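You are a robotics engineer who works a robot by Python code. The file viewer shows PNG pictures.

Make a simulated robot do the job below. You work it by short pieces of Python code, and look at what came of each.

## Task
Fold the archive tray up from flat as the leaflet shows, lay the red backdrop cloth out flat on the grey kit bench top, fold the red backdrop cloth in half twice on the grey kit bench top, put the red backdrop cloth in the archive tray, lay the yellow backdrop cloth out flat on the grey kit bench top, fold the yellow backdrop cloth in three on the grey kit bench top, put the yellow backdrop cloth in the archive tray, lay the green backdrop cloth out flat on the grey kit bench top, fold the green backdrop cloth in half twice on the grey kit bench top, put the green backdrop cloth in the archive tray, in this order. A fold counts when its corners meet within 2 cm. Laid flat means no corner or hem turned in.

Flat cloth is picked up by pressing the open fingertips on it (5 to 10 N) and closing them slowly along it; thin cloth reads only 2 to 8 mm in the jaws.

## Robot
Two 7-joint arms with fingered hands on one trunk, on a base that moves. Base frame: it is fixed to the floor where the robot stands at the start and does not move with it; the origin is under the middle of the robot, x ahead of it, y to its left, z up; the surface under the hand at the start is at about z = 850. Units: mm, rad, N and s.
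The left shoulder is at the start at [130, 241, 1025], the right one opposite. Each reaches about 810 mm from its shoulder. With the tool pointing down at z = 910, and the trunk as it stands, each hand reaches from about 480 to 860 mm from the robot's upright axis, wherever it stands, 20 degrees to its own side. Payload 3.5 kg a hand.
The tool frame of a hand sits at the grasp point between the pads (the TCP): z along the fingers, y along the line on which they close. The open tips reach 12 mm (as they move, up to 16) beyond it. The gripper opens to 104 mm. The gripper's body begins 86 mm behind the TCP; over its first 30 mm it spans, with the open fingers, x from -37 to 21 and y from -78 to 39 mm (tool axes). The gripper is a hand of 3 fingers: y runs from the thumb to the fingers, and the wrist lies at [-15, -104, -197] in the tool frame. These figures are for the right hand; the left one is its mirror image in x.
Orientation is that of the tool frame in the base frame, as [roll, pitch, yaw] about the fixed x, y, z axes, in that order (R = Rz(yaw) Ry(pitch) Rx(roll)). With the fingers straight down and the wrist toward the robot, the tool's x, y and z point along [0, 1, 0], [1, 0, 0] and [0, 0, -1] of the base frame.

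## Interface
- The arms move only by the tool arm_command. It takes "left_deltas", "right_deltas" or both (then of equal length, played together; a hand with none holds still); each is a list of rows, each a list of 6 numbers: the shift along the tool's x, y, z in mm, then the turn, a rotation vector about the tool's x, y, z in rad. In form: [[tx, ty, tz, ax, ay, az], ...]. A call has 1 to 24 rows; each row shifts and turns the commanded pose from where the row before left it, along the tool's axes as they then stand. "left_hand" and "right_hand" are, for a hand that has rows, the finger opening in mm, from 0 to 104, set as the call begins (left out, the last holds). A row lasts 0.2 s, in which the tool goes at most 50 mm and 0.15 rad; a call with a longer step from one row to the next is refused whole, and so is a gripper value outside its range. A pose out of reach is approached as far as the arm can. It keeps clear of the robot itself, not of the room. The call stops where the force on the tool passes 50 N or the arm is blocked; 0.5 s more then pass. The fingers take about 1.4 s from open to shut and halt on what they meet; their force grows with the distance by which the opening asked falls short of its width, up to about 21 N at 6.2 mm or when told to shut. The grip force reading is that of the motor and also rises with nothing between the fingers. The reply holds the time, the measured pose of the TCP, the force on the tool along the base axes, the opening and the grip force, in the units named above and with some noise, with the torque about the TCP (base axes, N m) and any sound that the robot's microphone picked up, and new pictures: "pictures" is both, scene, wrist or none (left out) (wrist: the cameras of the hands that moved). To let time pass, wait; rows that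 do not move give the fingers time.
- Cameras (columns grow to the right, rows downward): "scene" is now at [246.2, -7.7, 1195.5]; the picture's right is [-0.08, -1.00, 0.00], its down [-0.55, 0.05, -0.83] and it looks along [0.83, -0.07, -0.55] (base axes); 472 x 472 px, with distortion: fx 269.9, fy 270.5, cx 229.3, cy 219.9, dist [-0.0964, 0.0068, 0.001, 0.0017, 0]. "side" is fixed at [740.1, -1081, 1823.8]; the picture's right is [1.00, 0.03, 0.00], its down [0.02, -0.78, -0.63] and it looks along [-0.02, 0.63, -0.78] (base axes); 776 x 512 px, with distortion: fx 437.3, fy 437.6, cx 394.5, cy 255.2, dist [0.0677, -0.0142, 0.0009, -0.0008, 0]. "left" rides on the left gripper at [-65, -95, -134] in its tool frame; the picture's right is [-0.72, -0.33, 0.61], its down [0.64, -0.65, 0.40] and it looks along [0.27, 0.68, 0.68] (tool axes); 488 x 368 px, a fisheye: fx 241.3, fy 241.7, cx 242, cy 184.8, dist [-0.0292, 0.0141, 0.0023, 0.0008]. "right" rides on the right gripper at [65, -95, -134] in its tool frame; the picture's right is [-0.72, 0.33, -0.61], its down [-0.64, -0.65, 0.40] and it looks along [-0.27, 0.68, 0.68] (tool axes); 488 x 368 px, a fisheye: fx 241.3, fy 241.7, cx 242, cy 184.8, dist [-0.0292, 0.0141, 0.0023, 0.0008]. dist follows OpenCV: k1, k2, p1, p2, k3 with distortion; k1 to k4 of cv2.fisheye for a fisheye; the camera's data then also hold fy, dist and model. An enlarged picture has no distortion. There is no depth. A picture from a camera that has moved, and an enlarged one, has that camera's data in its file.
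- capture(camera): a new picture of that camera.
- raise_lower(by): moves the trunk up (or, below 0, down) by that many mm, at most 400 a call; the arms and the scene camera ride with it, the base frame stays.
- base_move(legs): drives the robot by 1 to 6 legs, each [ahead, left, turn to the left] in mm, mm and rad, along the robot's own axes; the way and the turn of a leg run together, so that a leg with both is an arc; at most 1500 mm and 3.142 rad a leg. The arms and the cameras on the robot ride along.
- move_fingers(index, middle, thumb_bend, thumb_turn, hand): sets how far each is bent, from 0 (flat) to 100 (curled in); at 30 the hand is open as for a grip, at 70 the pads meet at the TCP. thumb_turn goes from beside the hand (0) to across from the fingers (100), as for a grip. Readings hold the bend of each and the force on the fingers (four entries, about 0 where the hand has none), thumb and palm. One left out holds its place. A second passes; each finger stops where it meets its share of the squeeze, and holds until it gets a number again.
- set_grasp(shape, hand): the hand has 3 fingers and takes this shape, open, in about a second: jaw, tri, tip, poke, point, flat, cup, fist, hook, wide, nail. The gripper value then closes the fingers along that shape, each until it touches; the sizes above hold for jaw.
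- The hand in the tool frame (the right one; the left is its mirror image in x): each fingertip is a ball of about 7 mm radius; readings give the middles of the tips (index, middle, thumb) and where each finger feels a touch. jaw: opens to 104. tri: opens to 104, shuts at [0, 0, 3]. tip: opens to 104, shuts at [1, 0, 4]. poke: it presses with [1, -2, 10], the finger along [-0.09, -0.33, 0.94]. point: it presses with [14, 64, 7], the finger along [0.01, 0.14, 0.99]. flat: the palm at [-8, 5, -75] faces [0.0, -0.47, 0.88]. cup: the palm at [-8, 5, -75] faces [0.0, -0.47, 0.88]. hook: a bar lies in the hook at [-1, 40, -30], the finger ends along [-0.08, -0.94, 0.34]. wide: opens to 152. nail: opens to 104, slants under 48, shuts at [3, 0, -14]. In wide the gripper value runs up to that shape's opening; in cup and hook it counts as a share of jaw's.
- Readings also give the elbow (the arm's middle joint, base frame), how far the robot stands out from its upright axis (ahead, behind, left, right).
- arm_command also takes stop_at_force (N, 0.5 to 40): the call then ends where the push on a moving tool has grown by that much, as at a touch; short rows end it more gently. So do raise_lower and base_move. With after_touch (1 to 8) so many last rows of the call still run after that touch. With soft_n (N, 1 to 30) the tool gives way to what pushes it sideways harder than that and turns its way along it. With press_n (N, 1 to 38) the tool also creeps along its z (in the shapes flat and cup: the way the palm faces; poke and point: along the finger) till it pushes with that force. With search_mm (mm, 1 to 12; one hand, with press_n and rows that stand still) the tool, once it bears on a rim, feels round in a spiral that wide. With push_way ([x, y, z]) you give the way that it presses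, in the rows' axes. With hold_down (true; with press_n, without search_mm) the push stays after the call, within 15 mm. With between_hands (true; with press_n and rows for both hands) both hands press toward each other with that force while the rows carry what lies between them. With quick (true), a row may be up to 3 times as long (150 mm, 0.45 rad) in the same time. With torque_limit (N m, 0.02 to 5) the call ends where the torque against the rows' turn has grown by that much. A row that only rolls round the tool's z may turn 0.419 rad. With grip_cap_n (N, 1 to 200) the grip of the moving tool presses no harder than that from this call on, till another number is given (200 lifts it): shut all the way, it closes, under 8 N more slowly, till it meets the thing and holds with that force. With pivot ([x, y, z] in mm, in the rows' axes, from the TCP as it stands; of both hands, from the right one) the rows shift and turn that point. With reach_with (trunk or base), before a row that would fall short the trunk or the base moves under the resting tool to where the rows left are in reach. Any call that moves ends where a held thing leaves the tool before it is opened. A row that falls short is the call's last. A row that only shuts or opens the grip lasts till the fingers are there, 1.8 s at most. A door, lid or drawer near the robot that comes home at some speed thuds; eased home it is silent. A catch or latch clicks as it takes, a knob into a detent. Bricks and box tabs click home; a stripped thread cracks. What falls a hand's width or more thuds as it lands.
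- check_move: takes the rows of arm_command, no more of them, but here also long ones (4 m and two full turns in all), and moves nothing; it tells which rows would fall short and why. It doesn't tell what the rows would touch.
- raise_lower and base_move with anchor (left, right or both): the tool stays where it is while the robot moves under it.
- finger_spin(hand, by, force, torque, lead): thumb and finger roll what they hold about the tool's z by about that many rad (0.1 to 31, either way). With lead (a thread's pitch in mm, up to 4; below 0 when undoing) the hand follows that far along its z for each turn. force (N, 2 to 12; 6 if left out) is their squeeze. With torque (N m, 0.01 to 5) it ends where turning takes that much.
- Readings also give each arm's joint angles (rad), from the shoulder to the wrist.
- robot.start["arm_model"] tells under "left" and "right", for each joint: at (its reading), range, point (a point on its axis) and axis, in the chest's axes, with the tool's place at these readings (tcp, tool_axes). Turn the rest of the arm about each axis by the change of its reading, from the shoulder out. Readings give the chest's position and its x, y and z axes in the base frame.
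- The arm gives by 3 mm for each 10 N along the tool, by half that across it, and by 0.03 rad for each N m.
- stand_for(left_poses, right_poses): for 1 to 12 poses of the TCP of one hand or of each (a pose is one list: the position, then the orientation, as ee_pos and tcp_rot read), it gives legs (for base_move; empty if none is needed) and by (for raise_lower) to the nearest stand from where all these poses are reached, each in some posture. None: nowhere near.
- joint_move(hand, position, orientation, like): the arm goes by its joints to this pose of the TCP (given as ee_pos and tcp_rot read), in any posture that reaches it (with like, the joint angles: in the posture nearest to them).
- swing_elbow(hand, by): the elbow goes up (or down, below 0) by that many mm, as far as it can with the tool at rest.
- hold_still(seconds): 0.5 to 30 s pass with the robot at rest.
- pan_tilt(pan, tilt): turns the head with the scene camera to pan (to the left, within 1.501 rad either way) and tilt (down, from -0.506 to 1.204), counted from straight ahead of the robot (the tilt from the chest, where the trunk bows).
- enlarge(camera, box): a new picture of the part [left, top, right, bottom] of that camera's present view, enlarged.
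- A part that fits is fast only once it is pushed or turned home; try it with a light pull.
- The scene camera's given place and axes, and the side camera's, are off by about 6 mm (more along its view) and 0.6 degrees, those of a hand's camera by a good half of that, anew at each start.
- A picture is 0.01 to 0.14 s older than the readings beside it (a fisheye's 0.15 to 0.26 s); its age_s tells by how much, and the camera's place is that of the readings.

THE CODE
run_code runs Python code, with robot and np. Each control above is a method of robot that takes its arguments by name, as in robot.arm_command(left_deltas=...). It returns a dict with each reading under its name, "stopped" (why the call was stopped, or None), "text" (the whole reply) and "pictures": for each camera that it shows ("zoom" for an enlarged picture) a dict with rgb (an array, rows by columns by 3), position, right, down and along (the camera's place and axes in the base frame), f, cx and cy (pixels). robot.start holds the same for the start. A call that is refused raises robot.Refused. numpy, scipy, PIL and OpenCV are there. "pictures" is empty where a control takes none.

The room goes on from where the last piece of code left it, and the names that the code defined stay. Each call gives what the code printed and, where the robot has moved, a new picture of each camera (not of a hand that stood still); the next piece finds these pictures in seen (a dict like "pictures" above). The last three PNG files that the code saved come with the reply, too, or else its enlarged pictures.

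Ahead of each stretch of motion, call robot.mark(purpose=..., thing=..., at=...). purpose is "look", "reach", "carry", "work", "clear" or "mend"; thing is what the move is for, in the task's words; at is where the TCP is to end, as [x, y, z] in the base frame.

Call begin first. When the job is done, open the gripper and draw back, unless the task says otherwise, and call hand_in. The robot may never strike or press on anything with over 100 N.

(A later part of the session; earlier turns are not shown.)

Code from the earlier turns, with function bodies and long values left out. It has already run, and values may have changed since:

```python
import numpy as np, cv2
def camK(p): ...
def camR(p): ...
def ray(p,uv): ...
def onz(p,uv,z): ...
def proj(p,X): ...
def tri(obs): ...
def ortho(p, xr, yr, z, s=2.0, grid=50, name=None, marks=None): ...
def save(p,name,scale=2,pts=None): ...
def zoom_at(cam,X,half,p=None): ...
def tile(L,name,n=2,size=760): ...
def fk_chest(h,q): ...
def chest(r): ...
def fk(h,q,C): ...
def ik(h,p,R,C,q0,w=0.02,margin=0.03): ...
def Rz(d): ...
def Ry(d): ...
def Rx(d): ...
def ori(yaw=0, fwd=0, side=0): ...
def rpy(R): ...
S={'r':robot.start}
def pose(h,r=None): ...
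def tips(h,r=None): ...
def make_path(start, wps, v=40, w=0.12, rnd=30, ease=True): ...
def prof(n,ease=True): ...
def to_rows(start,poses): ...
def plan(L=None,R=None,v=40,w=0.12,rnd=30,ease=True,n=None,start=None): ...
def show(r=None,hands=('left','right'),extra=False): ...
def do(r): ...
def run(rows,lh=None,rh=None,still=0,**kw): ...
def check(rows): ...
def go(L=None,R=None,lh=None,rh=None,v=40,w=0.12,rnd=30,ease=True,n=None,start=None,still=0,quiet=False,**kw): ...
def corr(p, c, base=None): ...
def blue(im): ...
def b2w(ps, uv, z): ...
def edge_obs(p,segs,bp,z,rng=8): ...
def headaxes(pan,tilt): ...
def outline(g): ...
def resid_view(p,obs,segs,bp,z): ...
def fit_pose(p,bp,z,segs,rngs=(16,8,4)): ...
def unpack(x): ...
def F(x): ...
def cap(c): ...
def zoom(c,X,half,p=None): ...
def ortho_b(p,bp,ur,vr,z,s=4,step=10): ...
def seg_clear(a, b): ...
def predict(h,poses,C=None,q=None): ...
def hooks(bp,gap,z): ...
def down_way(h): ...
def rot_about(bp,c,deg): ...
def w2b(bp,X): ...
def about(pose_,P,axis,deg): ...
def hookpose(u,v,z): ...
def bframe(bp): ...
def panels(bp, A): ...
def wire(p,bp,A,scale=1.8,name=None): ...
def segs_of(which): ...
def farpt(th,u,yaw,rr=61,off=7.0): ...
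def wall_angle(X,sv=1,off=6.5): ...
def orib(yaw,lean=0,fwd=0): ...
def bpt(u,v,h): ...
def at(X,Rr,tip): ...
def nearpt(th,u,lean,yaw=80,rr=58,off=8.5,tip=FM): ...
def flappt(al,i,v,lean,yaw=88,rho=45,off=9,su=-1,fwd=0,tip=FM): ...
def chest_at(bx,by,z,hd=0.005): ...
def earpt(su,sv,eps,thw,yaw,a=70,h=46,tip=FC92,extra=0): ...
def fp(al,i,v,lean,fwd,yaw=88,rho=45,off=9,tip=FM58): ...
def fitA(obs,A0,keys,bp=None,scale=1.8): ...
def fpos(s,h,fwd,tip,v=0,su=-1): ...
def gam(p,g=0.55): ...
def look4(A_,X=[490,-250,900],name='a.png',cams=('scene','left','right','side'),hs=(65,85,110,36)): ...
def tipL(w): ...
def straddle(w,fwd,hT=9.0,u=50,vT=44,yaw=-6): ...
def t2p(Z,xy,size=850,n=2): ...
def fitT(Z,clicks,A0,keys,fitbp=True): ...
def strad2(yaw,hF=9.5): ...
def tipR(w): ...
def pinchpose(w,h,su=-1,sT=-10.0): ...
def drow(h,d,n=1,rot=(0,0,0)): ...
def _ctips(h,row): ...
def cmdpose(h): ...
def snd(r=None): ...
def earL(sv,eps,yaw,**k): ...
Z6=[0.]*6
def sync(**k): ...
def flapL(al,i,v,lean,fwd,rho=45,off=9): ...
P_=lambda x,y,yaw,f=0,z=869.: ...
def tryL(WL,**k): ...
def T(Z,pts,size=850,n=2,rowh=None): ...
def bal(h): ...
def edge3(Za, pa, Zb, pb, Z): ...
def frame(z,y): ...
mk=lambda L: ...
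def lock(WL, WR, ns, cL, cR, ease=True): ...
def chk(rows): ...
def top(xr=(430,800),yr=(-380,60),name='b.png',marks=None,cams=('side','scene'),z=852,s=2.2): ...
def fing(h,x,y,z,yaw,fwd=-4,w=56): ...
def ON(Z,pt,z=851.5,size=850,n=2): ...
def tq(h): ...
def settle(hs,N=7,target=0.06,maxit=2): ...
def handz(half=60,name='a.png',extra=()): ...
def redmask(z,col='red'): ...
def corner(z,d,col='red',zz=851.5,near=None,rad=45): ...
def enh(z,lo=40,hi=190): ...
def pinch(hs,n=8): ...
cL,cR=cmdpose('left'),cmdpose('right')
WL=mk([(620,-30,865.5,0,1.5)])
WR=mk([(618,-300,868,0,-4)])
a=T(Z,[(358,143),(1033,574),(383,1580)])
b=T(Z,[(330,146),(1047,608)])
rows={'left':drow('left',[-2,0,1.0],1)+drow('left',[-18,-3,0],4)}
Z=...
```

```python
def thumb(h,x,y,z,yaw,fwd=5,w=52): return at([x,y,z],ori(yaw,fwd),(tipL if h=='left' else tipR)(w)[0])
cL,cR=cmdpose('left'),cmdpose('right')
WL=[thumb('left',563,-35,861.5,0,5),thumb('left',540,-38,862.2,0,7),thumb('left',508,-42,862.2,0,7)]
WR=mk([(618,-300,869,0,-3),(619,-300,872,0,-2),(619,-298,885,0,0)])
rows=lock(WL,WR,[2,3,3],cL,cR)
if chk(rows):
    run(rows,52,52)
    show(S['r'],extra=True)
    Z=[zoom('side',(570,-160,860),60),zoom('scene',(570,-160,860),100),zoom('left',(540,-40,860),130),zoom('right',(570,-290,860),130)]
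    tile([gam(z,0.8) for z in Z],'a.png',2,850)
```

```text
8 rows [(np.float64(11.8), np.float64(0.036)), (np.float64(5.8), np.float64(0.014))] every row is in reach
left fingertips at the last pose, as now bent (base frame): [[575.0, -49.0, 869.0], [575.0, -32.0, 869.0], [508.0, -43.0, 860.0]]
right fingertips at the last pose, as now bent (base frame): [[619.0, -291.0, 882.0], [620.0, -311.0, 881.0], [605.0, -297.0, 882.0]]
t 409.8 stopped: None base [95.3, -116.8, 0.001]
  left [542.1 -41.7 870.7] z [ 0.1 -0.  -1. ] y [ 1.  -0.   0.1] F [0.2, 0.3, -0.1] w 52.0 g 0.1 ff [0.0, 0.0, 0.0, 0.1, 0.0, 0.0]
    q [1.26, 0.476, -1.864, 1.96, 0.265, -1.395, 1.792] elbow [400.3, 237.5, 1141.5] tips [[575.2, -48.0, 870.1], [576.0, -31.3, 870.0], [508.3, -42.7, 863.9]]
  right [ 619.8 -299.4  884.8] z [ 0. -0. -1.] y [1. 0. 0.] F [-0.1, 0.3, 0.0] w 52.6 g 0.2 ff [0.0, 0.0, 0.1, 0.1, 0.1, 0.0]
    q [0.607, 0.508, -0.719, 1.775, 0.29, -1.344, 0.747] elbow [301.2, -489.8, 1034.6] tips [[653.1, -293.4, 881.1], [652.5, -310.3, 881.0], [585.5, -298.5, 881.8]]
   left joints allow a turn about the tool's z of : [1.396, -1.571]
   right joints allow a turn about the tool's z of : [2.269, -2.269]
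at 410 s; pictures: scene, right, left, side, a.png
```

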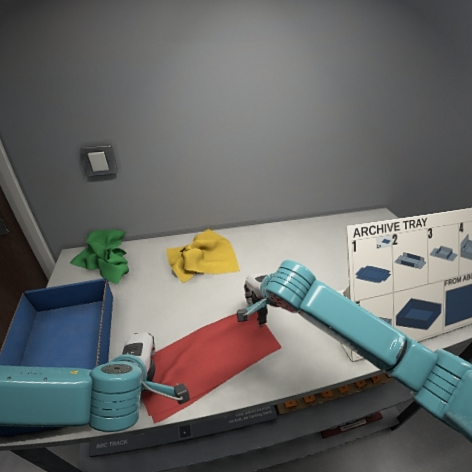

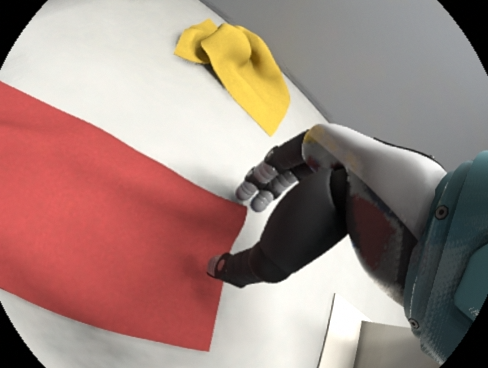

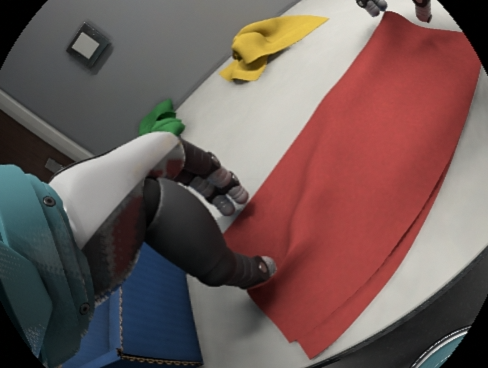

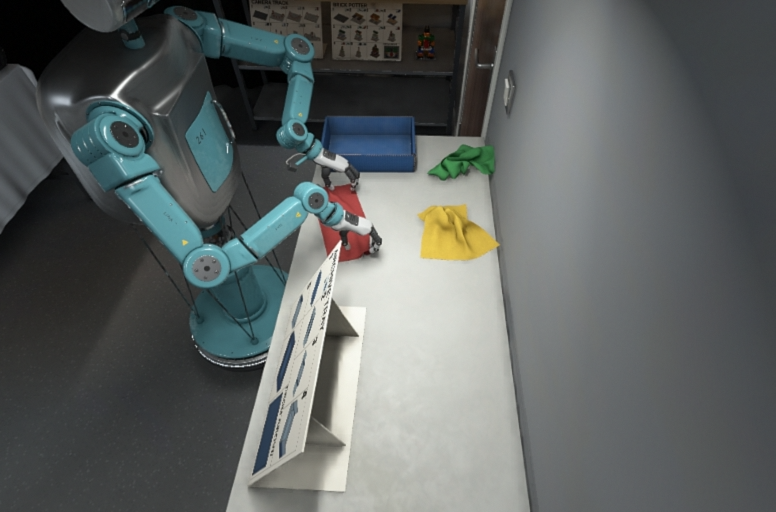

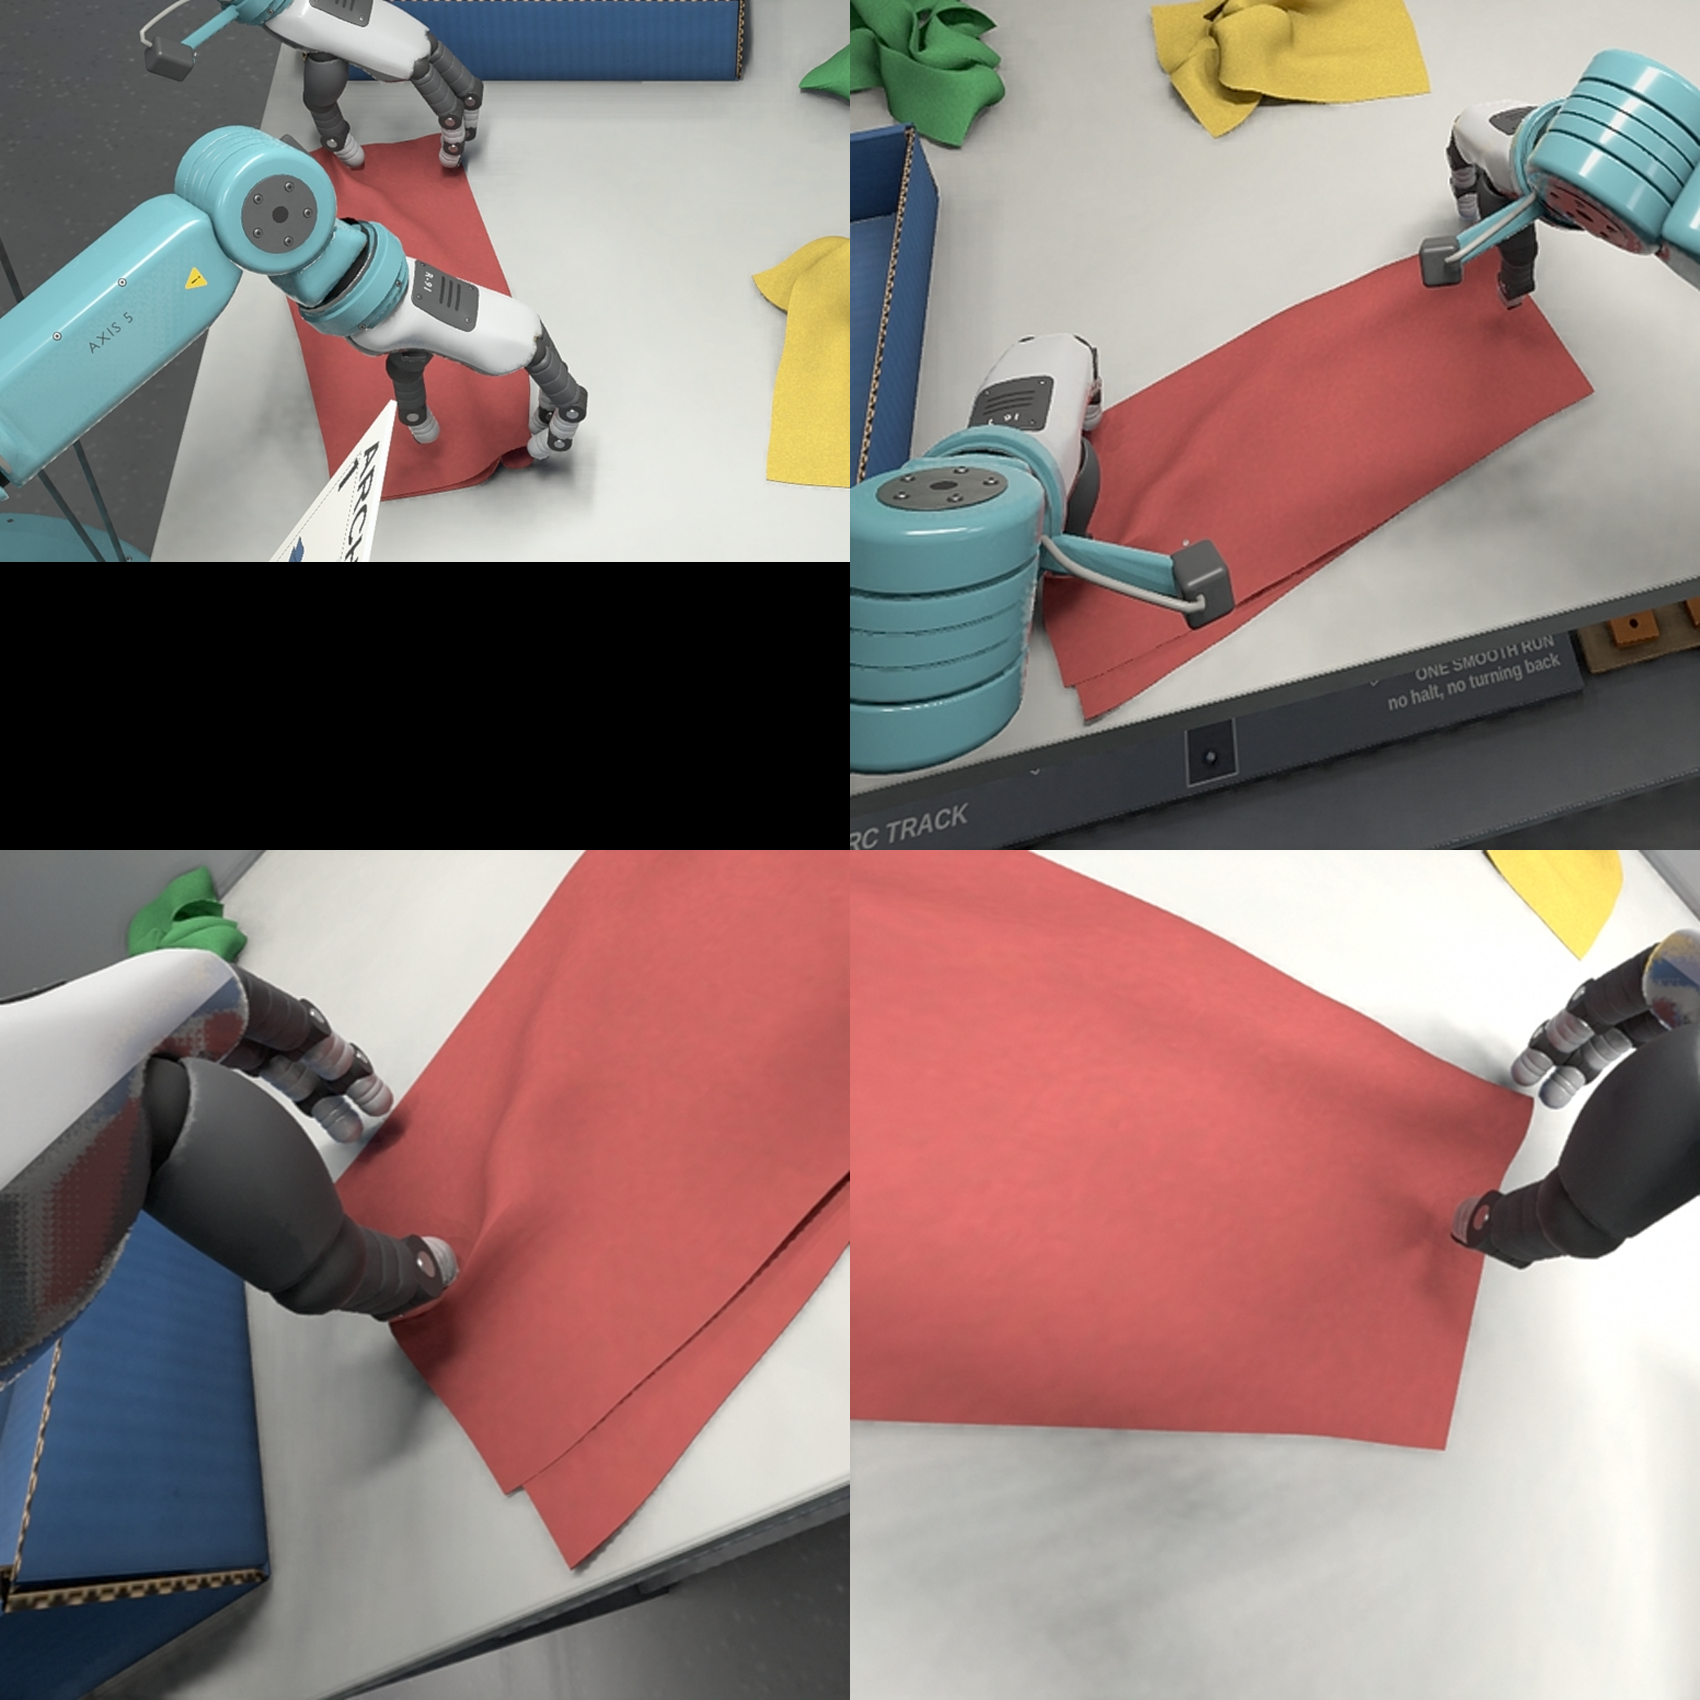

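```python
a=T(Z,[(1064,687),(506,1494)]);b=T(Z,[(1085,720),(573,1568)]);print(a-b)
ON(Z,(506,1494),852.5);ON(Z,(573,1568),851)
T(Z,[(1594,390),(1446,1449)])
Z2=[zoom('side',(630,-300,860),20),zoom('side',(560,-20,860),24),zoom('right',(645,-295,855),50),zoom('left',(645,-295,855),40)]
tile([gam(z,0.8) for z in Z2],'a.png',2,850)
ZZ=top((420,700),(-360,20),z=853,s=2.6)
```

```text
[454.6 -35.1 856.2] [0.1 0.1] [[456.7, -34.2], [455.5, -32.5]]
[438.7 -45.  858.5] [0. 0.] [[441.3, -43.8], [439.3, -41.5]]
[15.9  9.8 -2.3]
[455.2 -33.3 852.5]
[439.3 -41.5 851. ]
[ 534.4 -336.7  849.1] [1.6 1.6] [[532.3, -334.6], [535.0, -337.1]]
at 410 s; pictures: a.png, b.png
```

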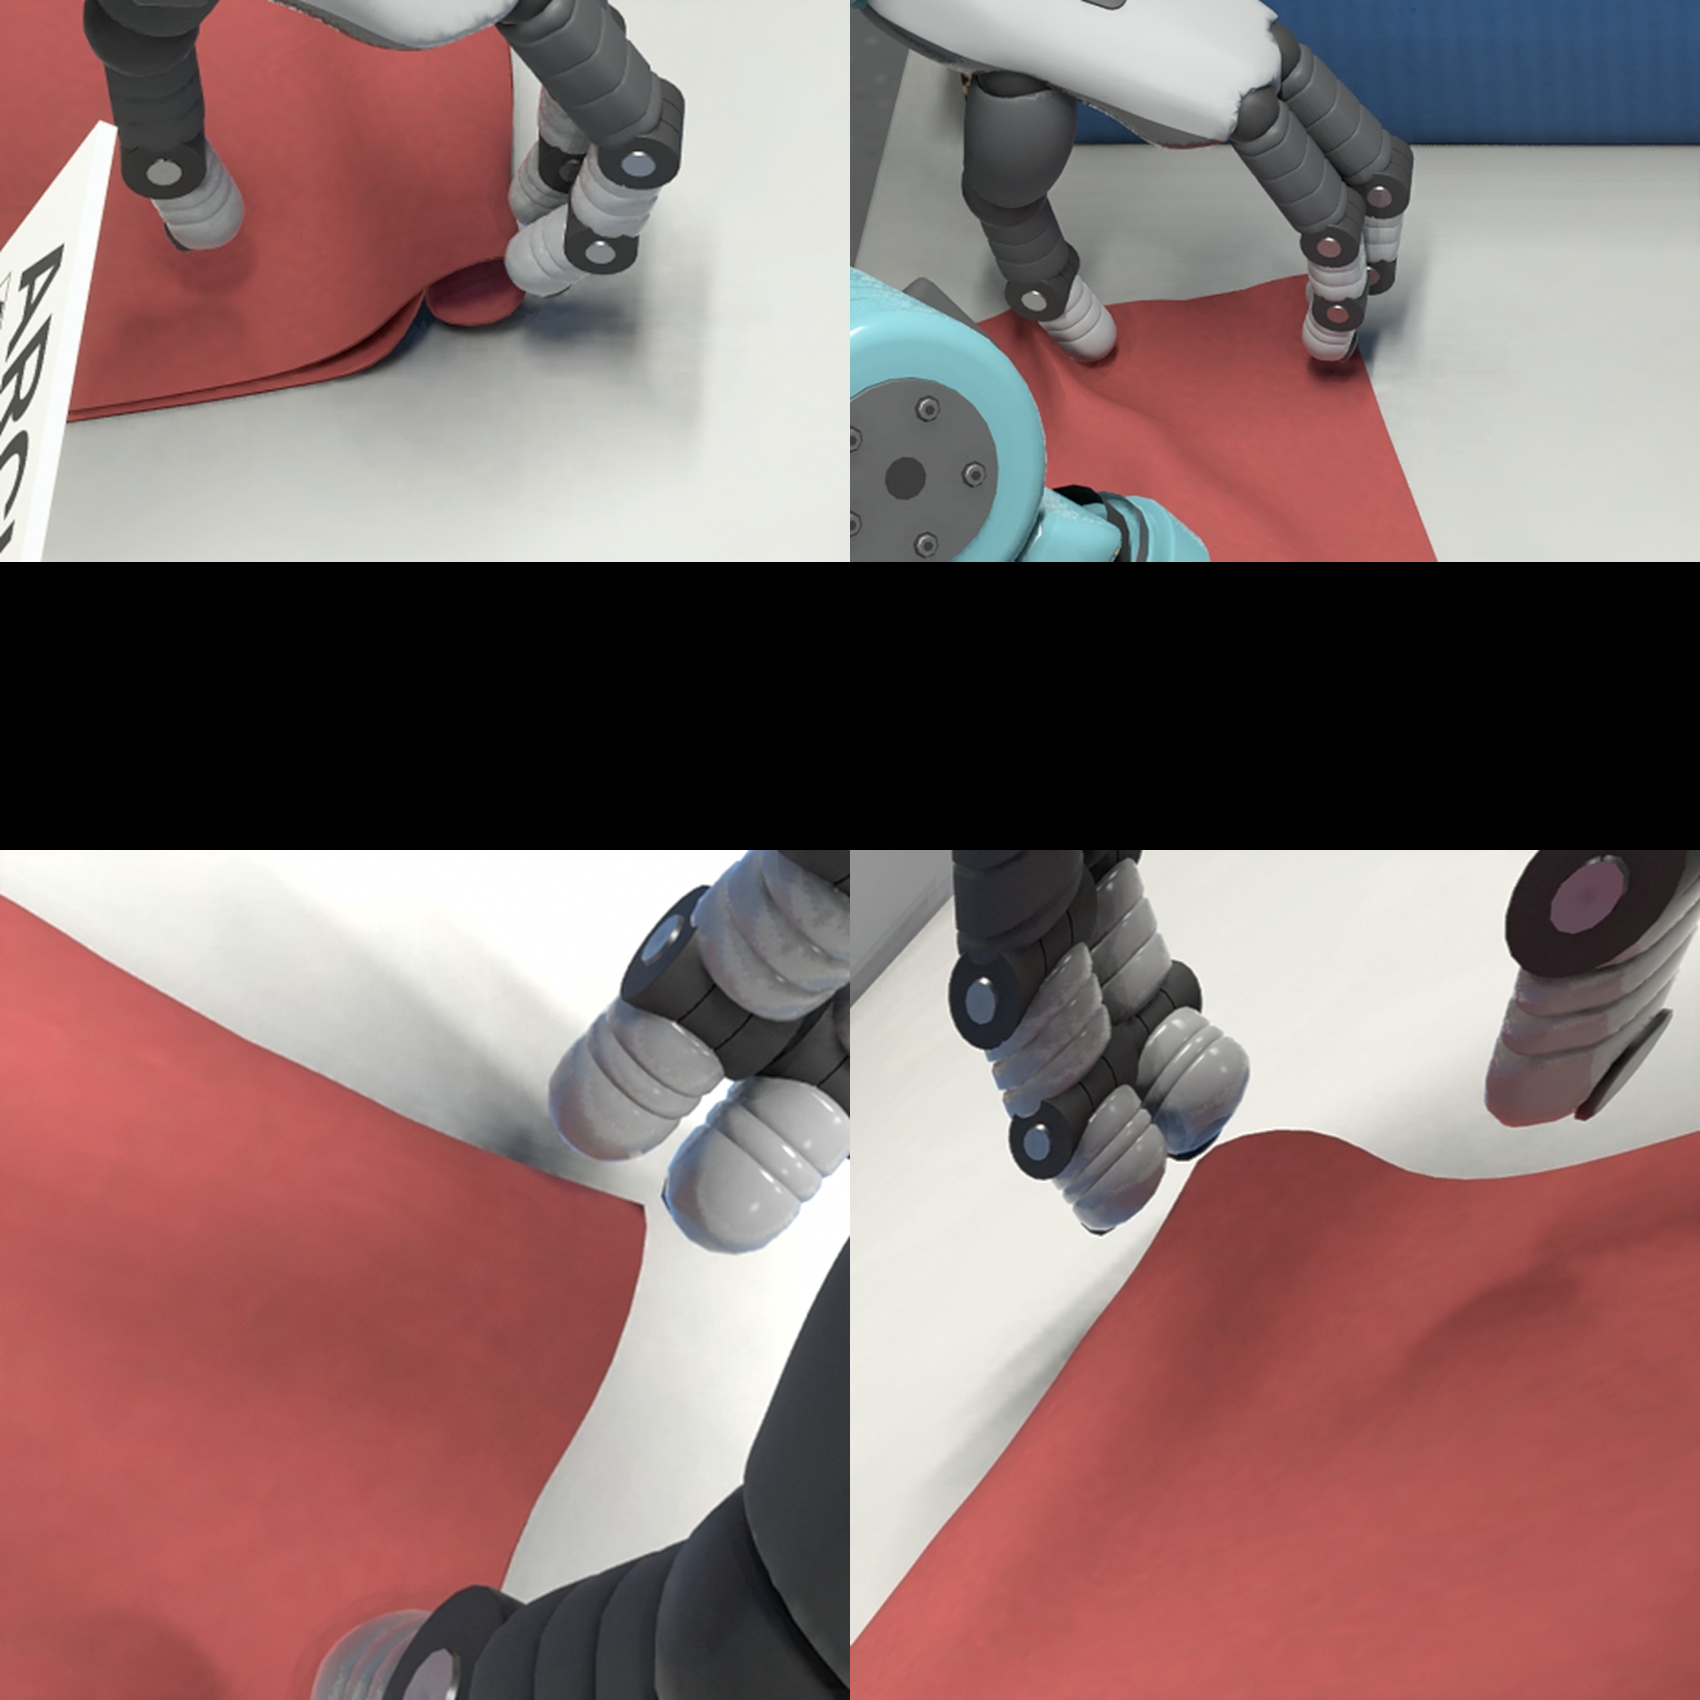

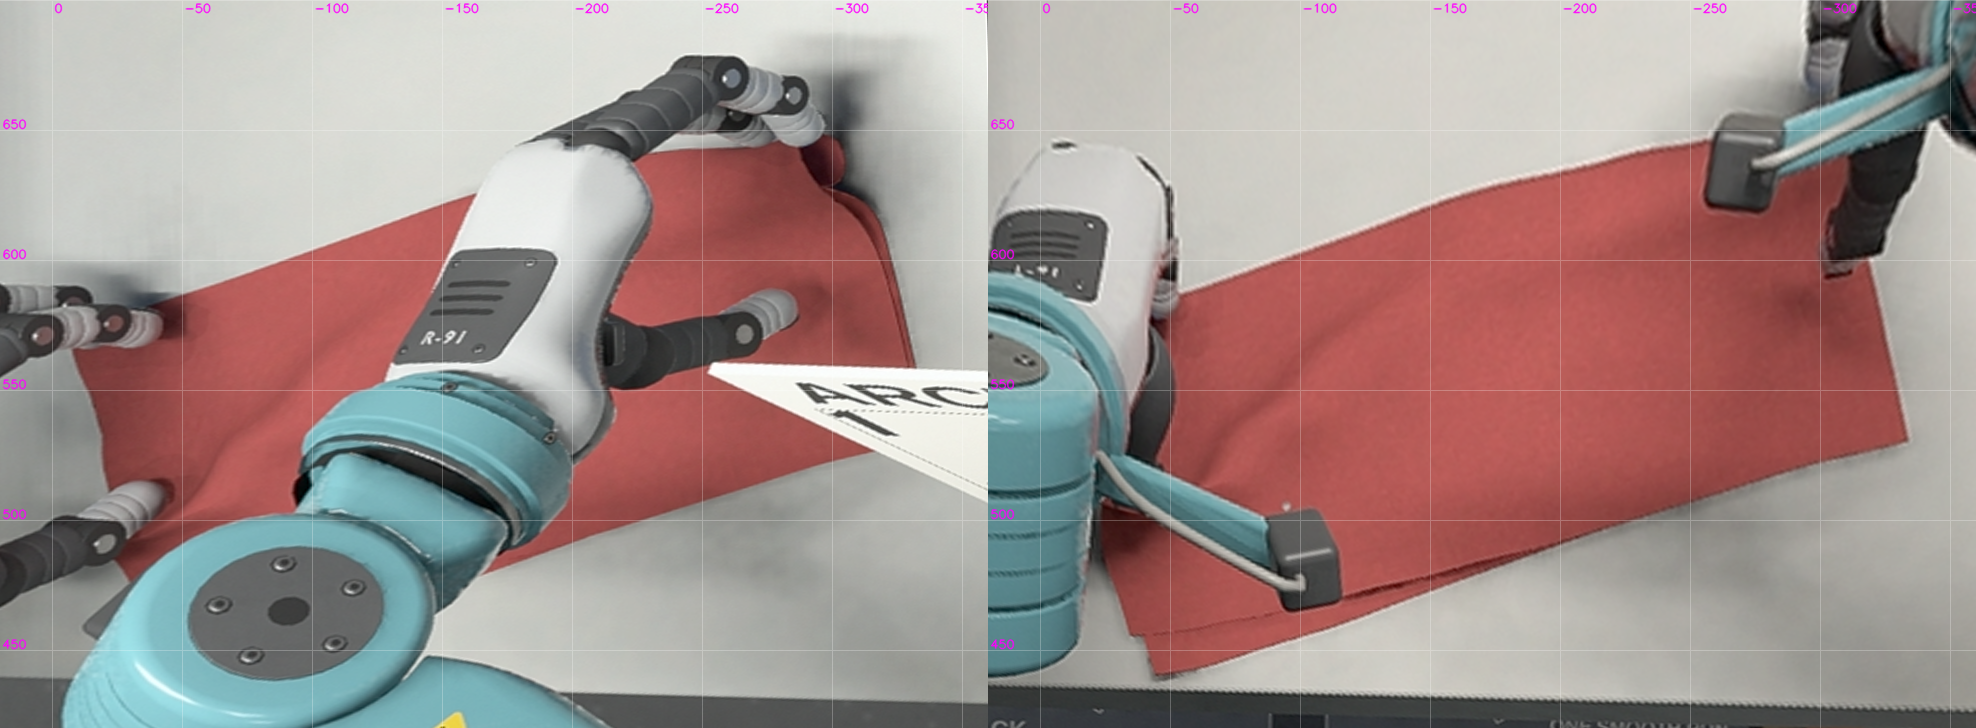

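```python
cL,cR=cmdpose('left'),cmdpose('right')
WL=mk([(540,-42,884,4,4),(526,-45,880,11,0),(524,-45,865,12,-0.5)])
WR=[(np.array([600.,-300,892]),ori(4,-2)),fing('right',575,-306,884,12,-6,52),fing('right',562,-308,868,14,-6,52)]
rows=lock(WL,WR,[2,2,3],cL,cR)
if chk(rows):
    robot.mark(purpose='mend',thing='red backdrop cloth (smooth the first fold)',at=[513,-47,863])
    run(rows,72,52)
    settle(['left'],N=5)
    show(S['r'],extra=True)
    Z=[zoom('side',(520,-30,860),30),zoom('scene',(520,-100,860),80),zoom('left',(520,-40,860),130),zoom('right',(570,-290,860),130)]
    tile([gam(z,0.8) for z in Z],'a.png',2,850)
```

```text
7 rows [(np.float64(10.6), np.float64(0.081)), (np.float64(30.6), np.float64(0.086))] every row is in reach
left fingertips at the last pose, as now bent (base frame): [[557.0, -44.0, 860.0], [554.0, -28.0, 860.0], [491.0, -52.0, 862.0]]
right fingertips at the last pose, as now bent (base frame): [[560.0, -299.0, 868.0], [564.0, -316.0, 868.0], [496.0, -322.0, 876.0]]
{'left': (np.float64(-0.246), 6.4)}
{'left': (np.float64(0.035), 5.1)}
t 413.2 stopped: None base [95.4, -116.8, 0.001]
  left [524.3 -47.  863.7] z [ 0.  0. -1.] y [1.  0.2 0. ] F [0.5, -0.2, 5.1] w 71.2 g 0.2 ff [0.0, 0.0, 0.0, 0.0, 0.0, 0.0]
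    q [1.22, 0.407, -1.798, 1.916, 0.407, -1.548, 1.899] elbow [402.3, 216.4, 1129.6] tips [[567.8, -43.3, 859.9], [564.3, -26.9, 860.0], [481.1, -56.1, 860.6]]
  right [ 530.2 -312.2  875.6] z [-0.1 -0.  -1. ] y [ 1.   0.2 -0.1] F [-0.4, 0.0, -0.3] w 52.6 g 0.1 ff [0.0, 0.0, 0.1, 0.0, 0.1, 0.0]
    q [0.461, 0.719, -0.709, 2.037, 0.494, -1.332, 0.616] elbow [255.3, -542.3, 1043.0] tips [[560.5, -298.5, 868.4], [564.0, -315.1, 868.3], [496.6, -319.6, 876.3]]
   left joints allow a turn about the tool's z of : [1.396, -1.571]
at 413 s; pictures: scene, right, left, side, a.png
```

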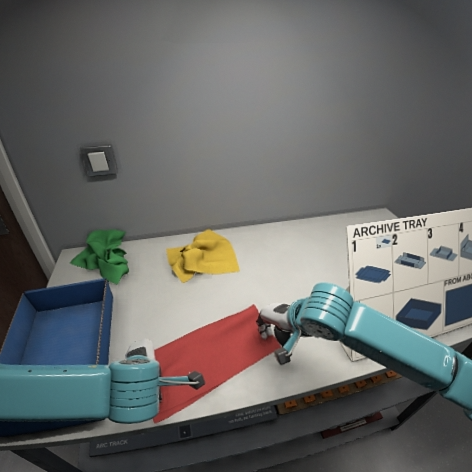

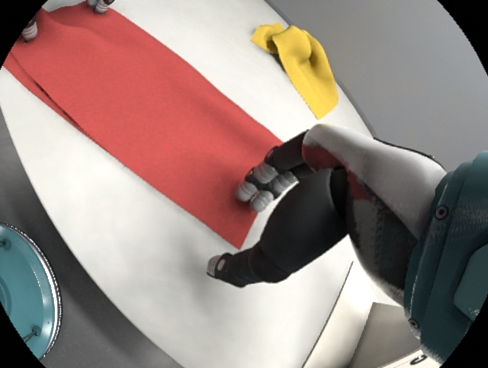

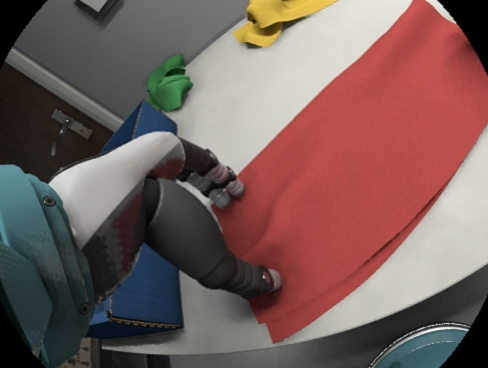

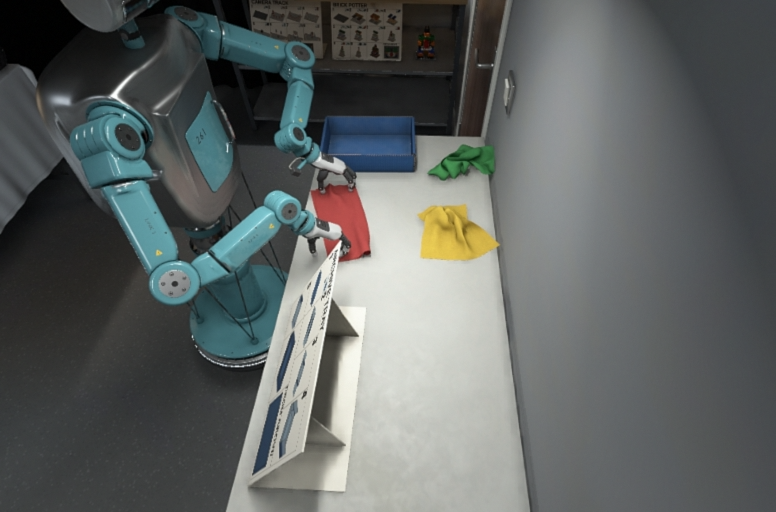

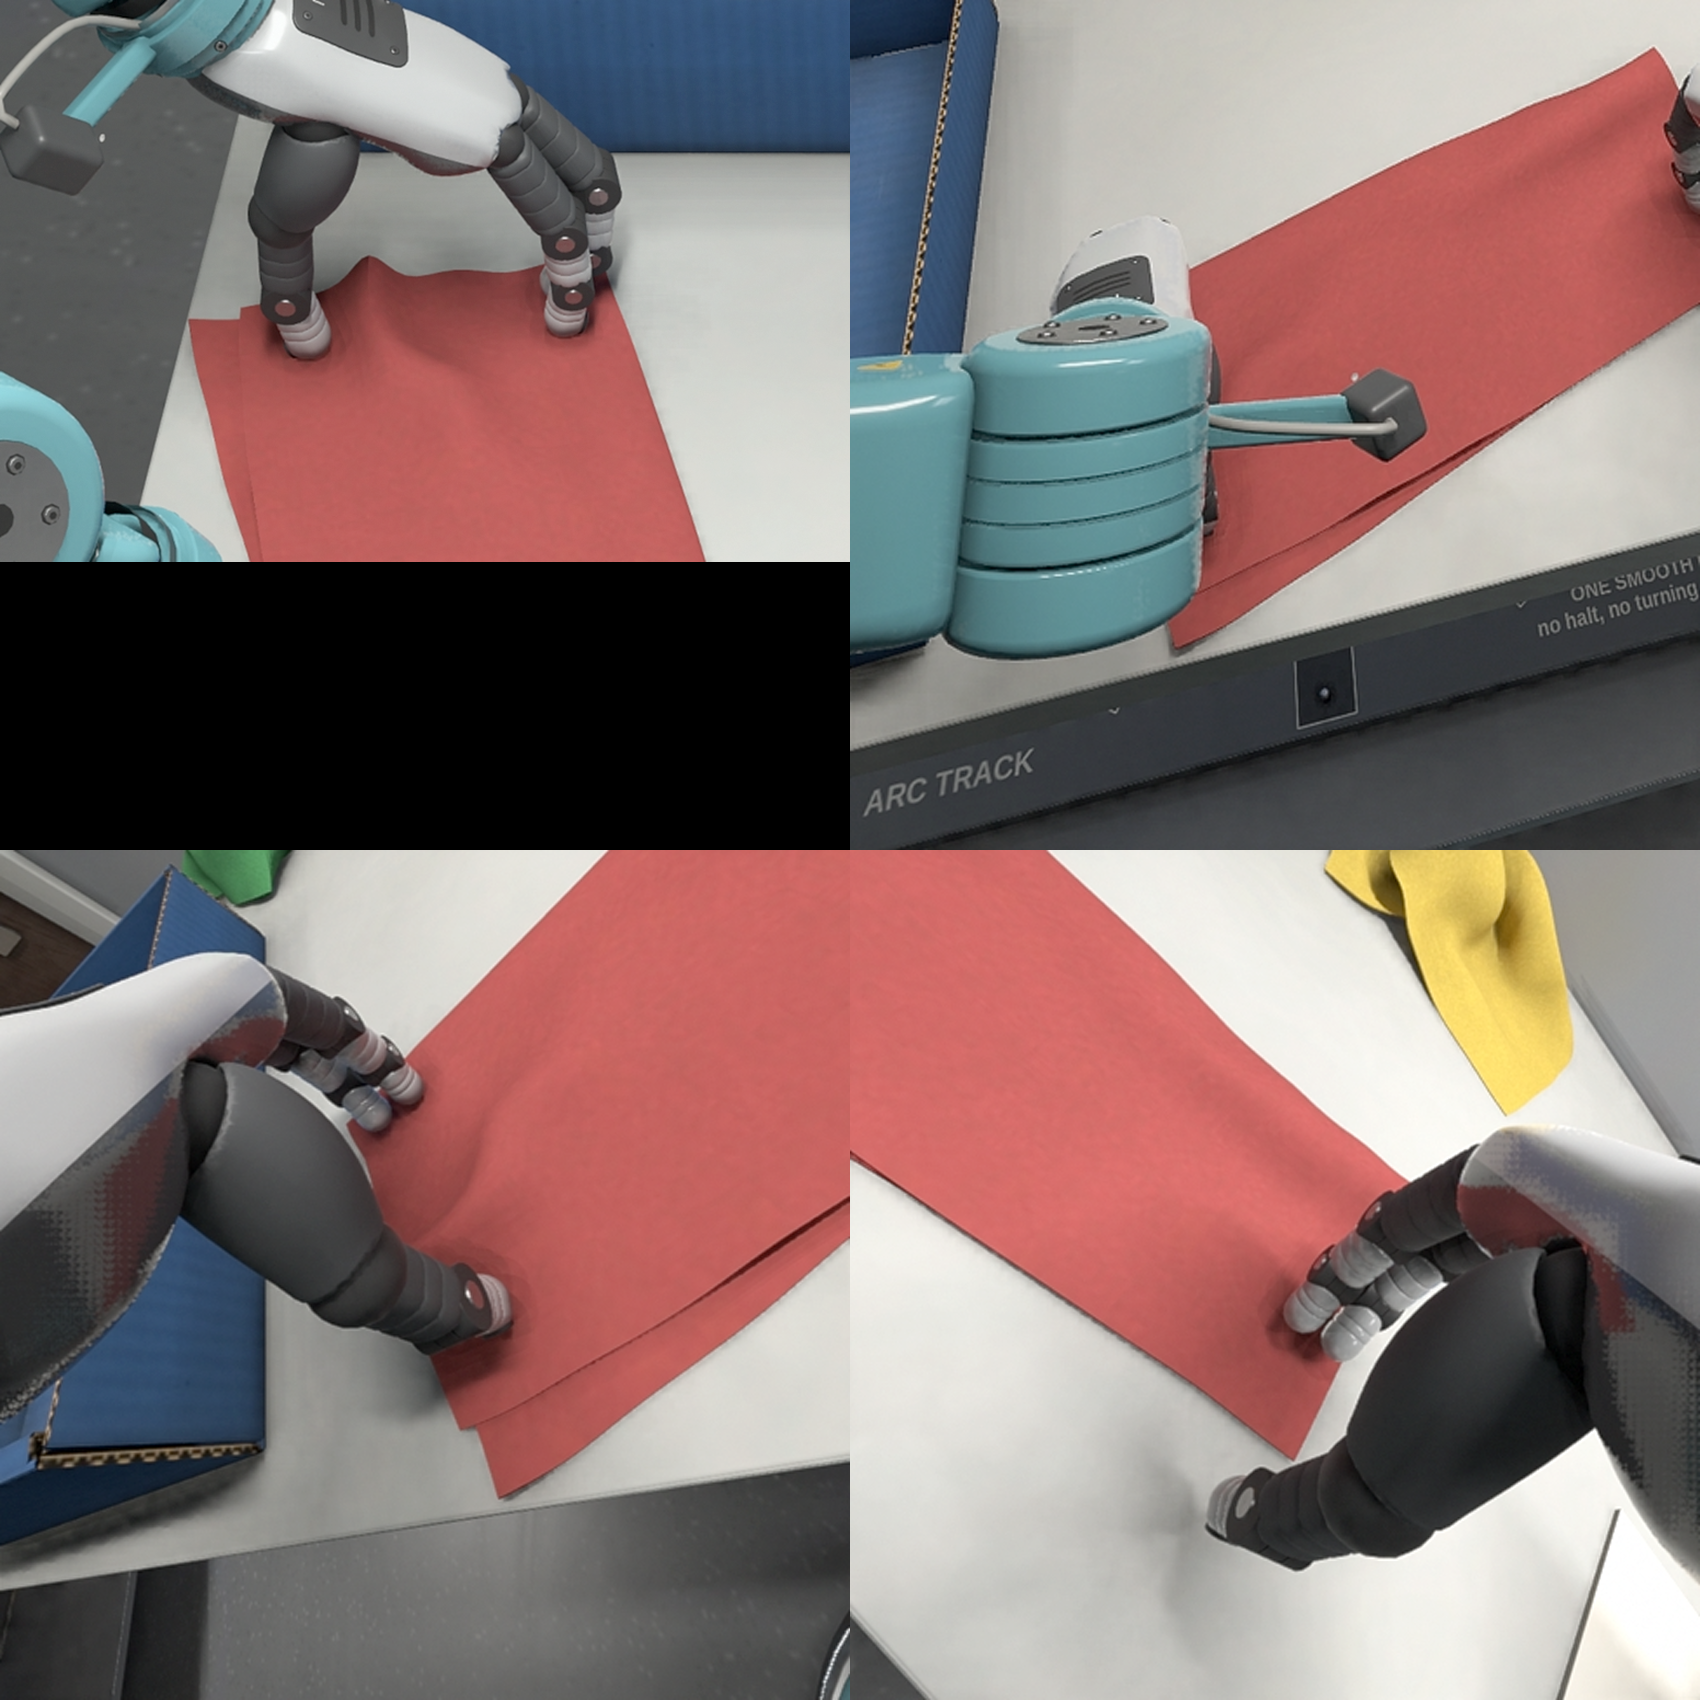

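```python
do(robot.arm_command(left_deltas=[Z6]*3,left_hand=90,press_n=4))
show(S['r'],extra=True)
Z=[zoom('side',(520,-30,860),30),zoom('scene',(520,-100,860),80),zoom('left',(520,-40,860),130),zoom('right',(480,-60,860),50)]
tile([gam(z,0.8) for z in Z],'a.png',2,850)
```

```text
t 415.2 stopped: None base [95.4, -116.8, 0.001]
  left [523.3 -45.  862.6] z [ 0.  0. -1.] y [1.  0.2 0. ] F [1.0, 0.3, 1.3] w 77.3 g 1.1 ff [0.1, 0.1, 0.0, 0.0, 0.1, 0.0]
    q [1.22, 0.407, -1.796, 1.922, 0.41, -1.553, 1.897] elbow [402.3, 216.4, 1129.6] tips [[566.8, -41.2, 858.7], [567.1, -25.0, 858.9], [480.9, -53.9, 857.8]]
  right [ 530.3 -312.2  875.6] z [-0.1 -0.  -1. ] y [ 1.   0.2 -0.1] F [0.2, 0.3, -0.2] w 52.6 g 0.1 ff [0.1, 0.1, 0.0, 0.0, 0.1, 0.0]
    q [0.461, 0.719, -0.709, 2.037, 0.494, -1.332, 0.616] elbow [255.3, -542.3, 1043.0] tips [[560.6, -298.5, 868.4], [564.1, -315.1, 868.3], [496.7, -319.6, 876.3]]
   left_mean force : [-0.99, -0.36, 4.63]
   right_mean force : [0.03, -0.09, 0.01]
   left joints allow a turn about the tool's z of : [1.396, -1.571]
at 415 s; pictures: scene, left, side, a.png
```

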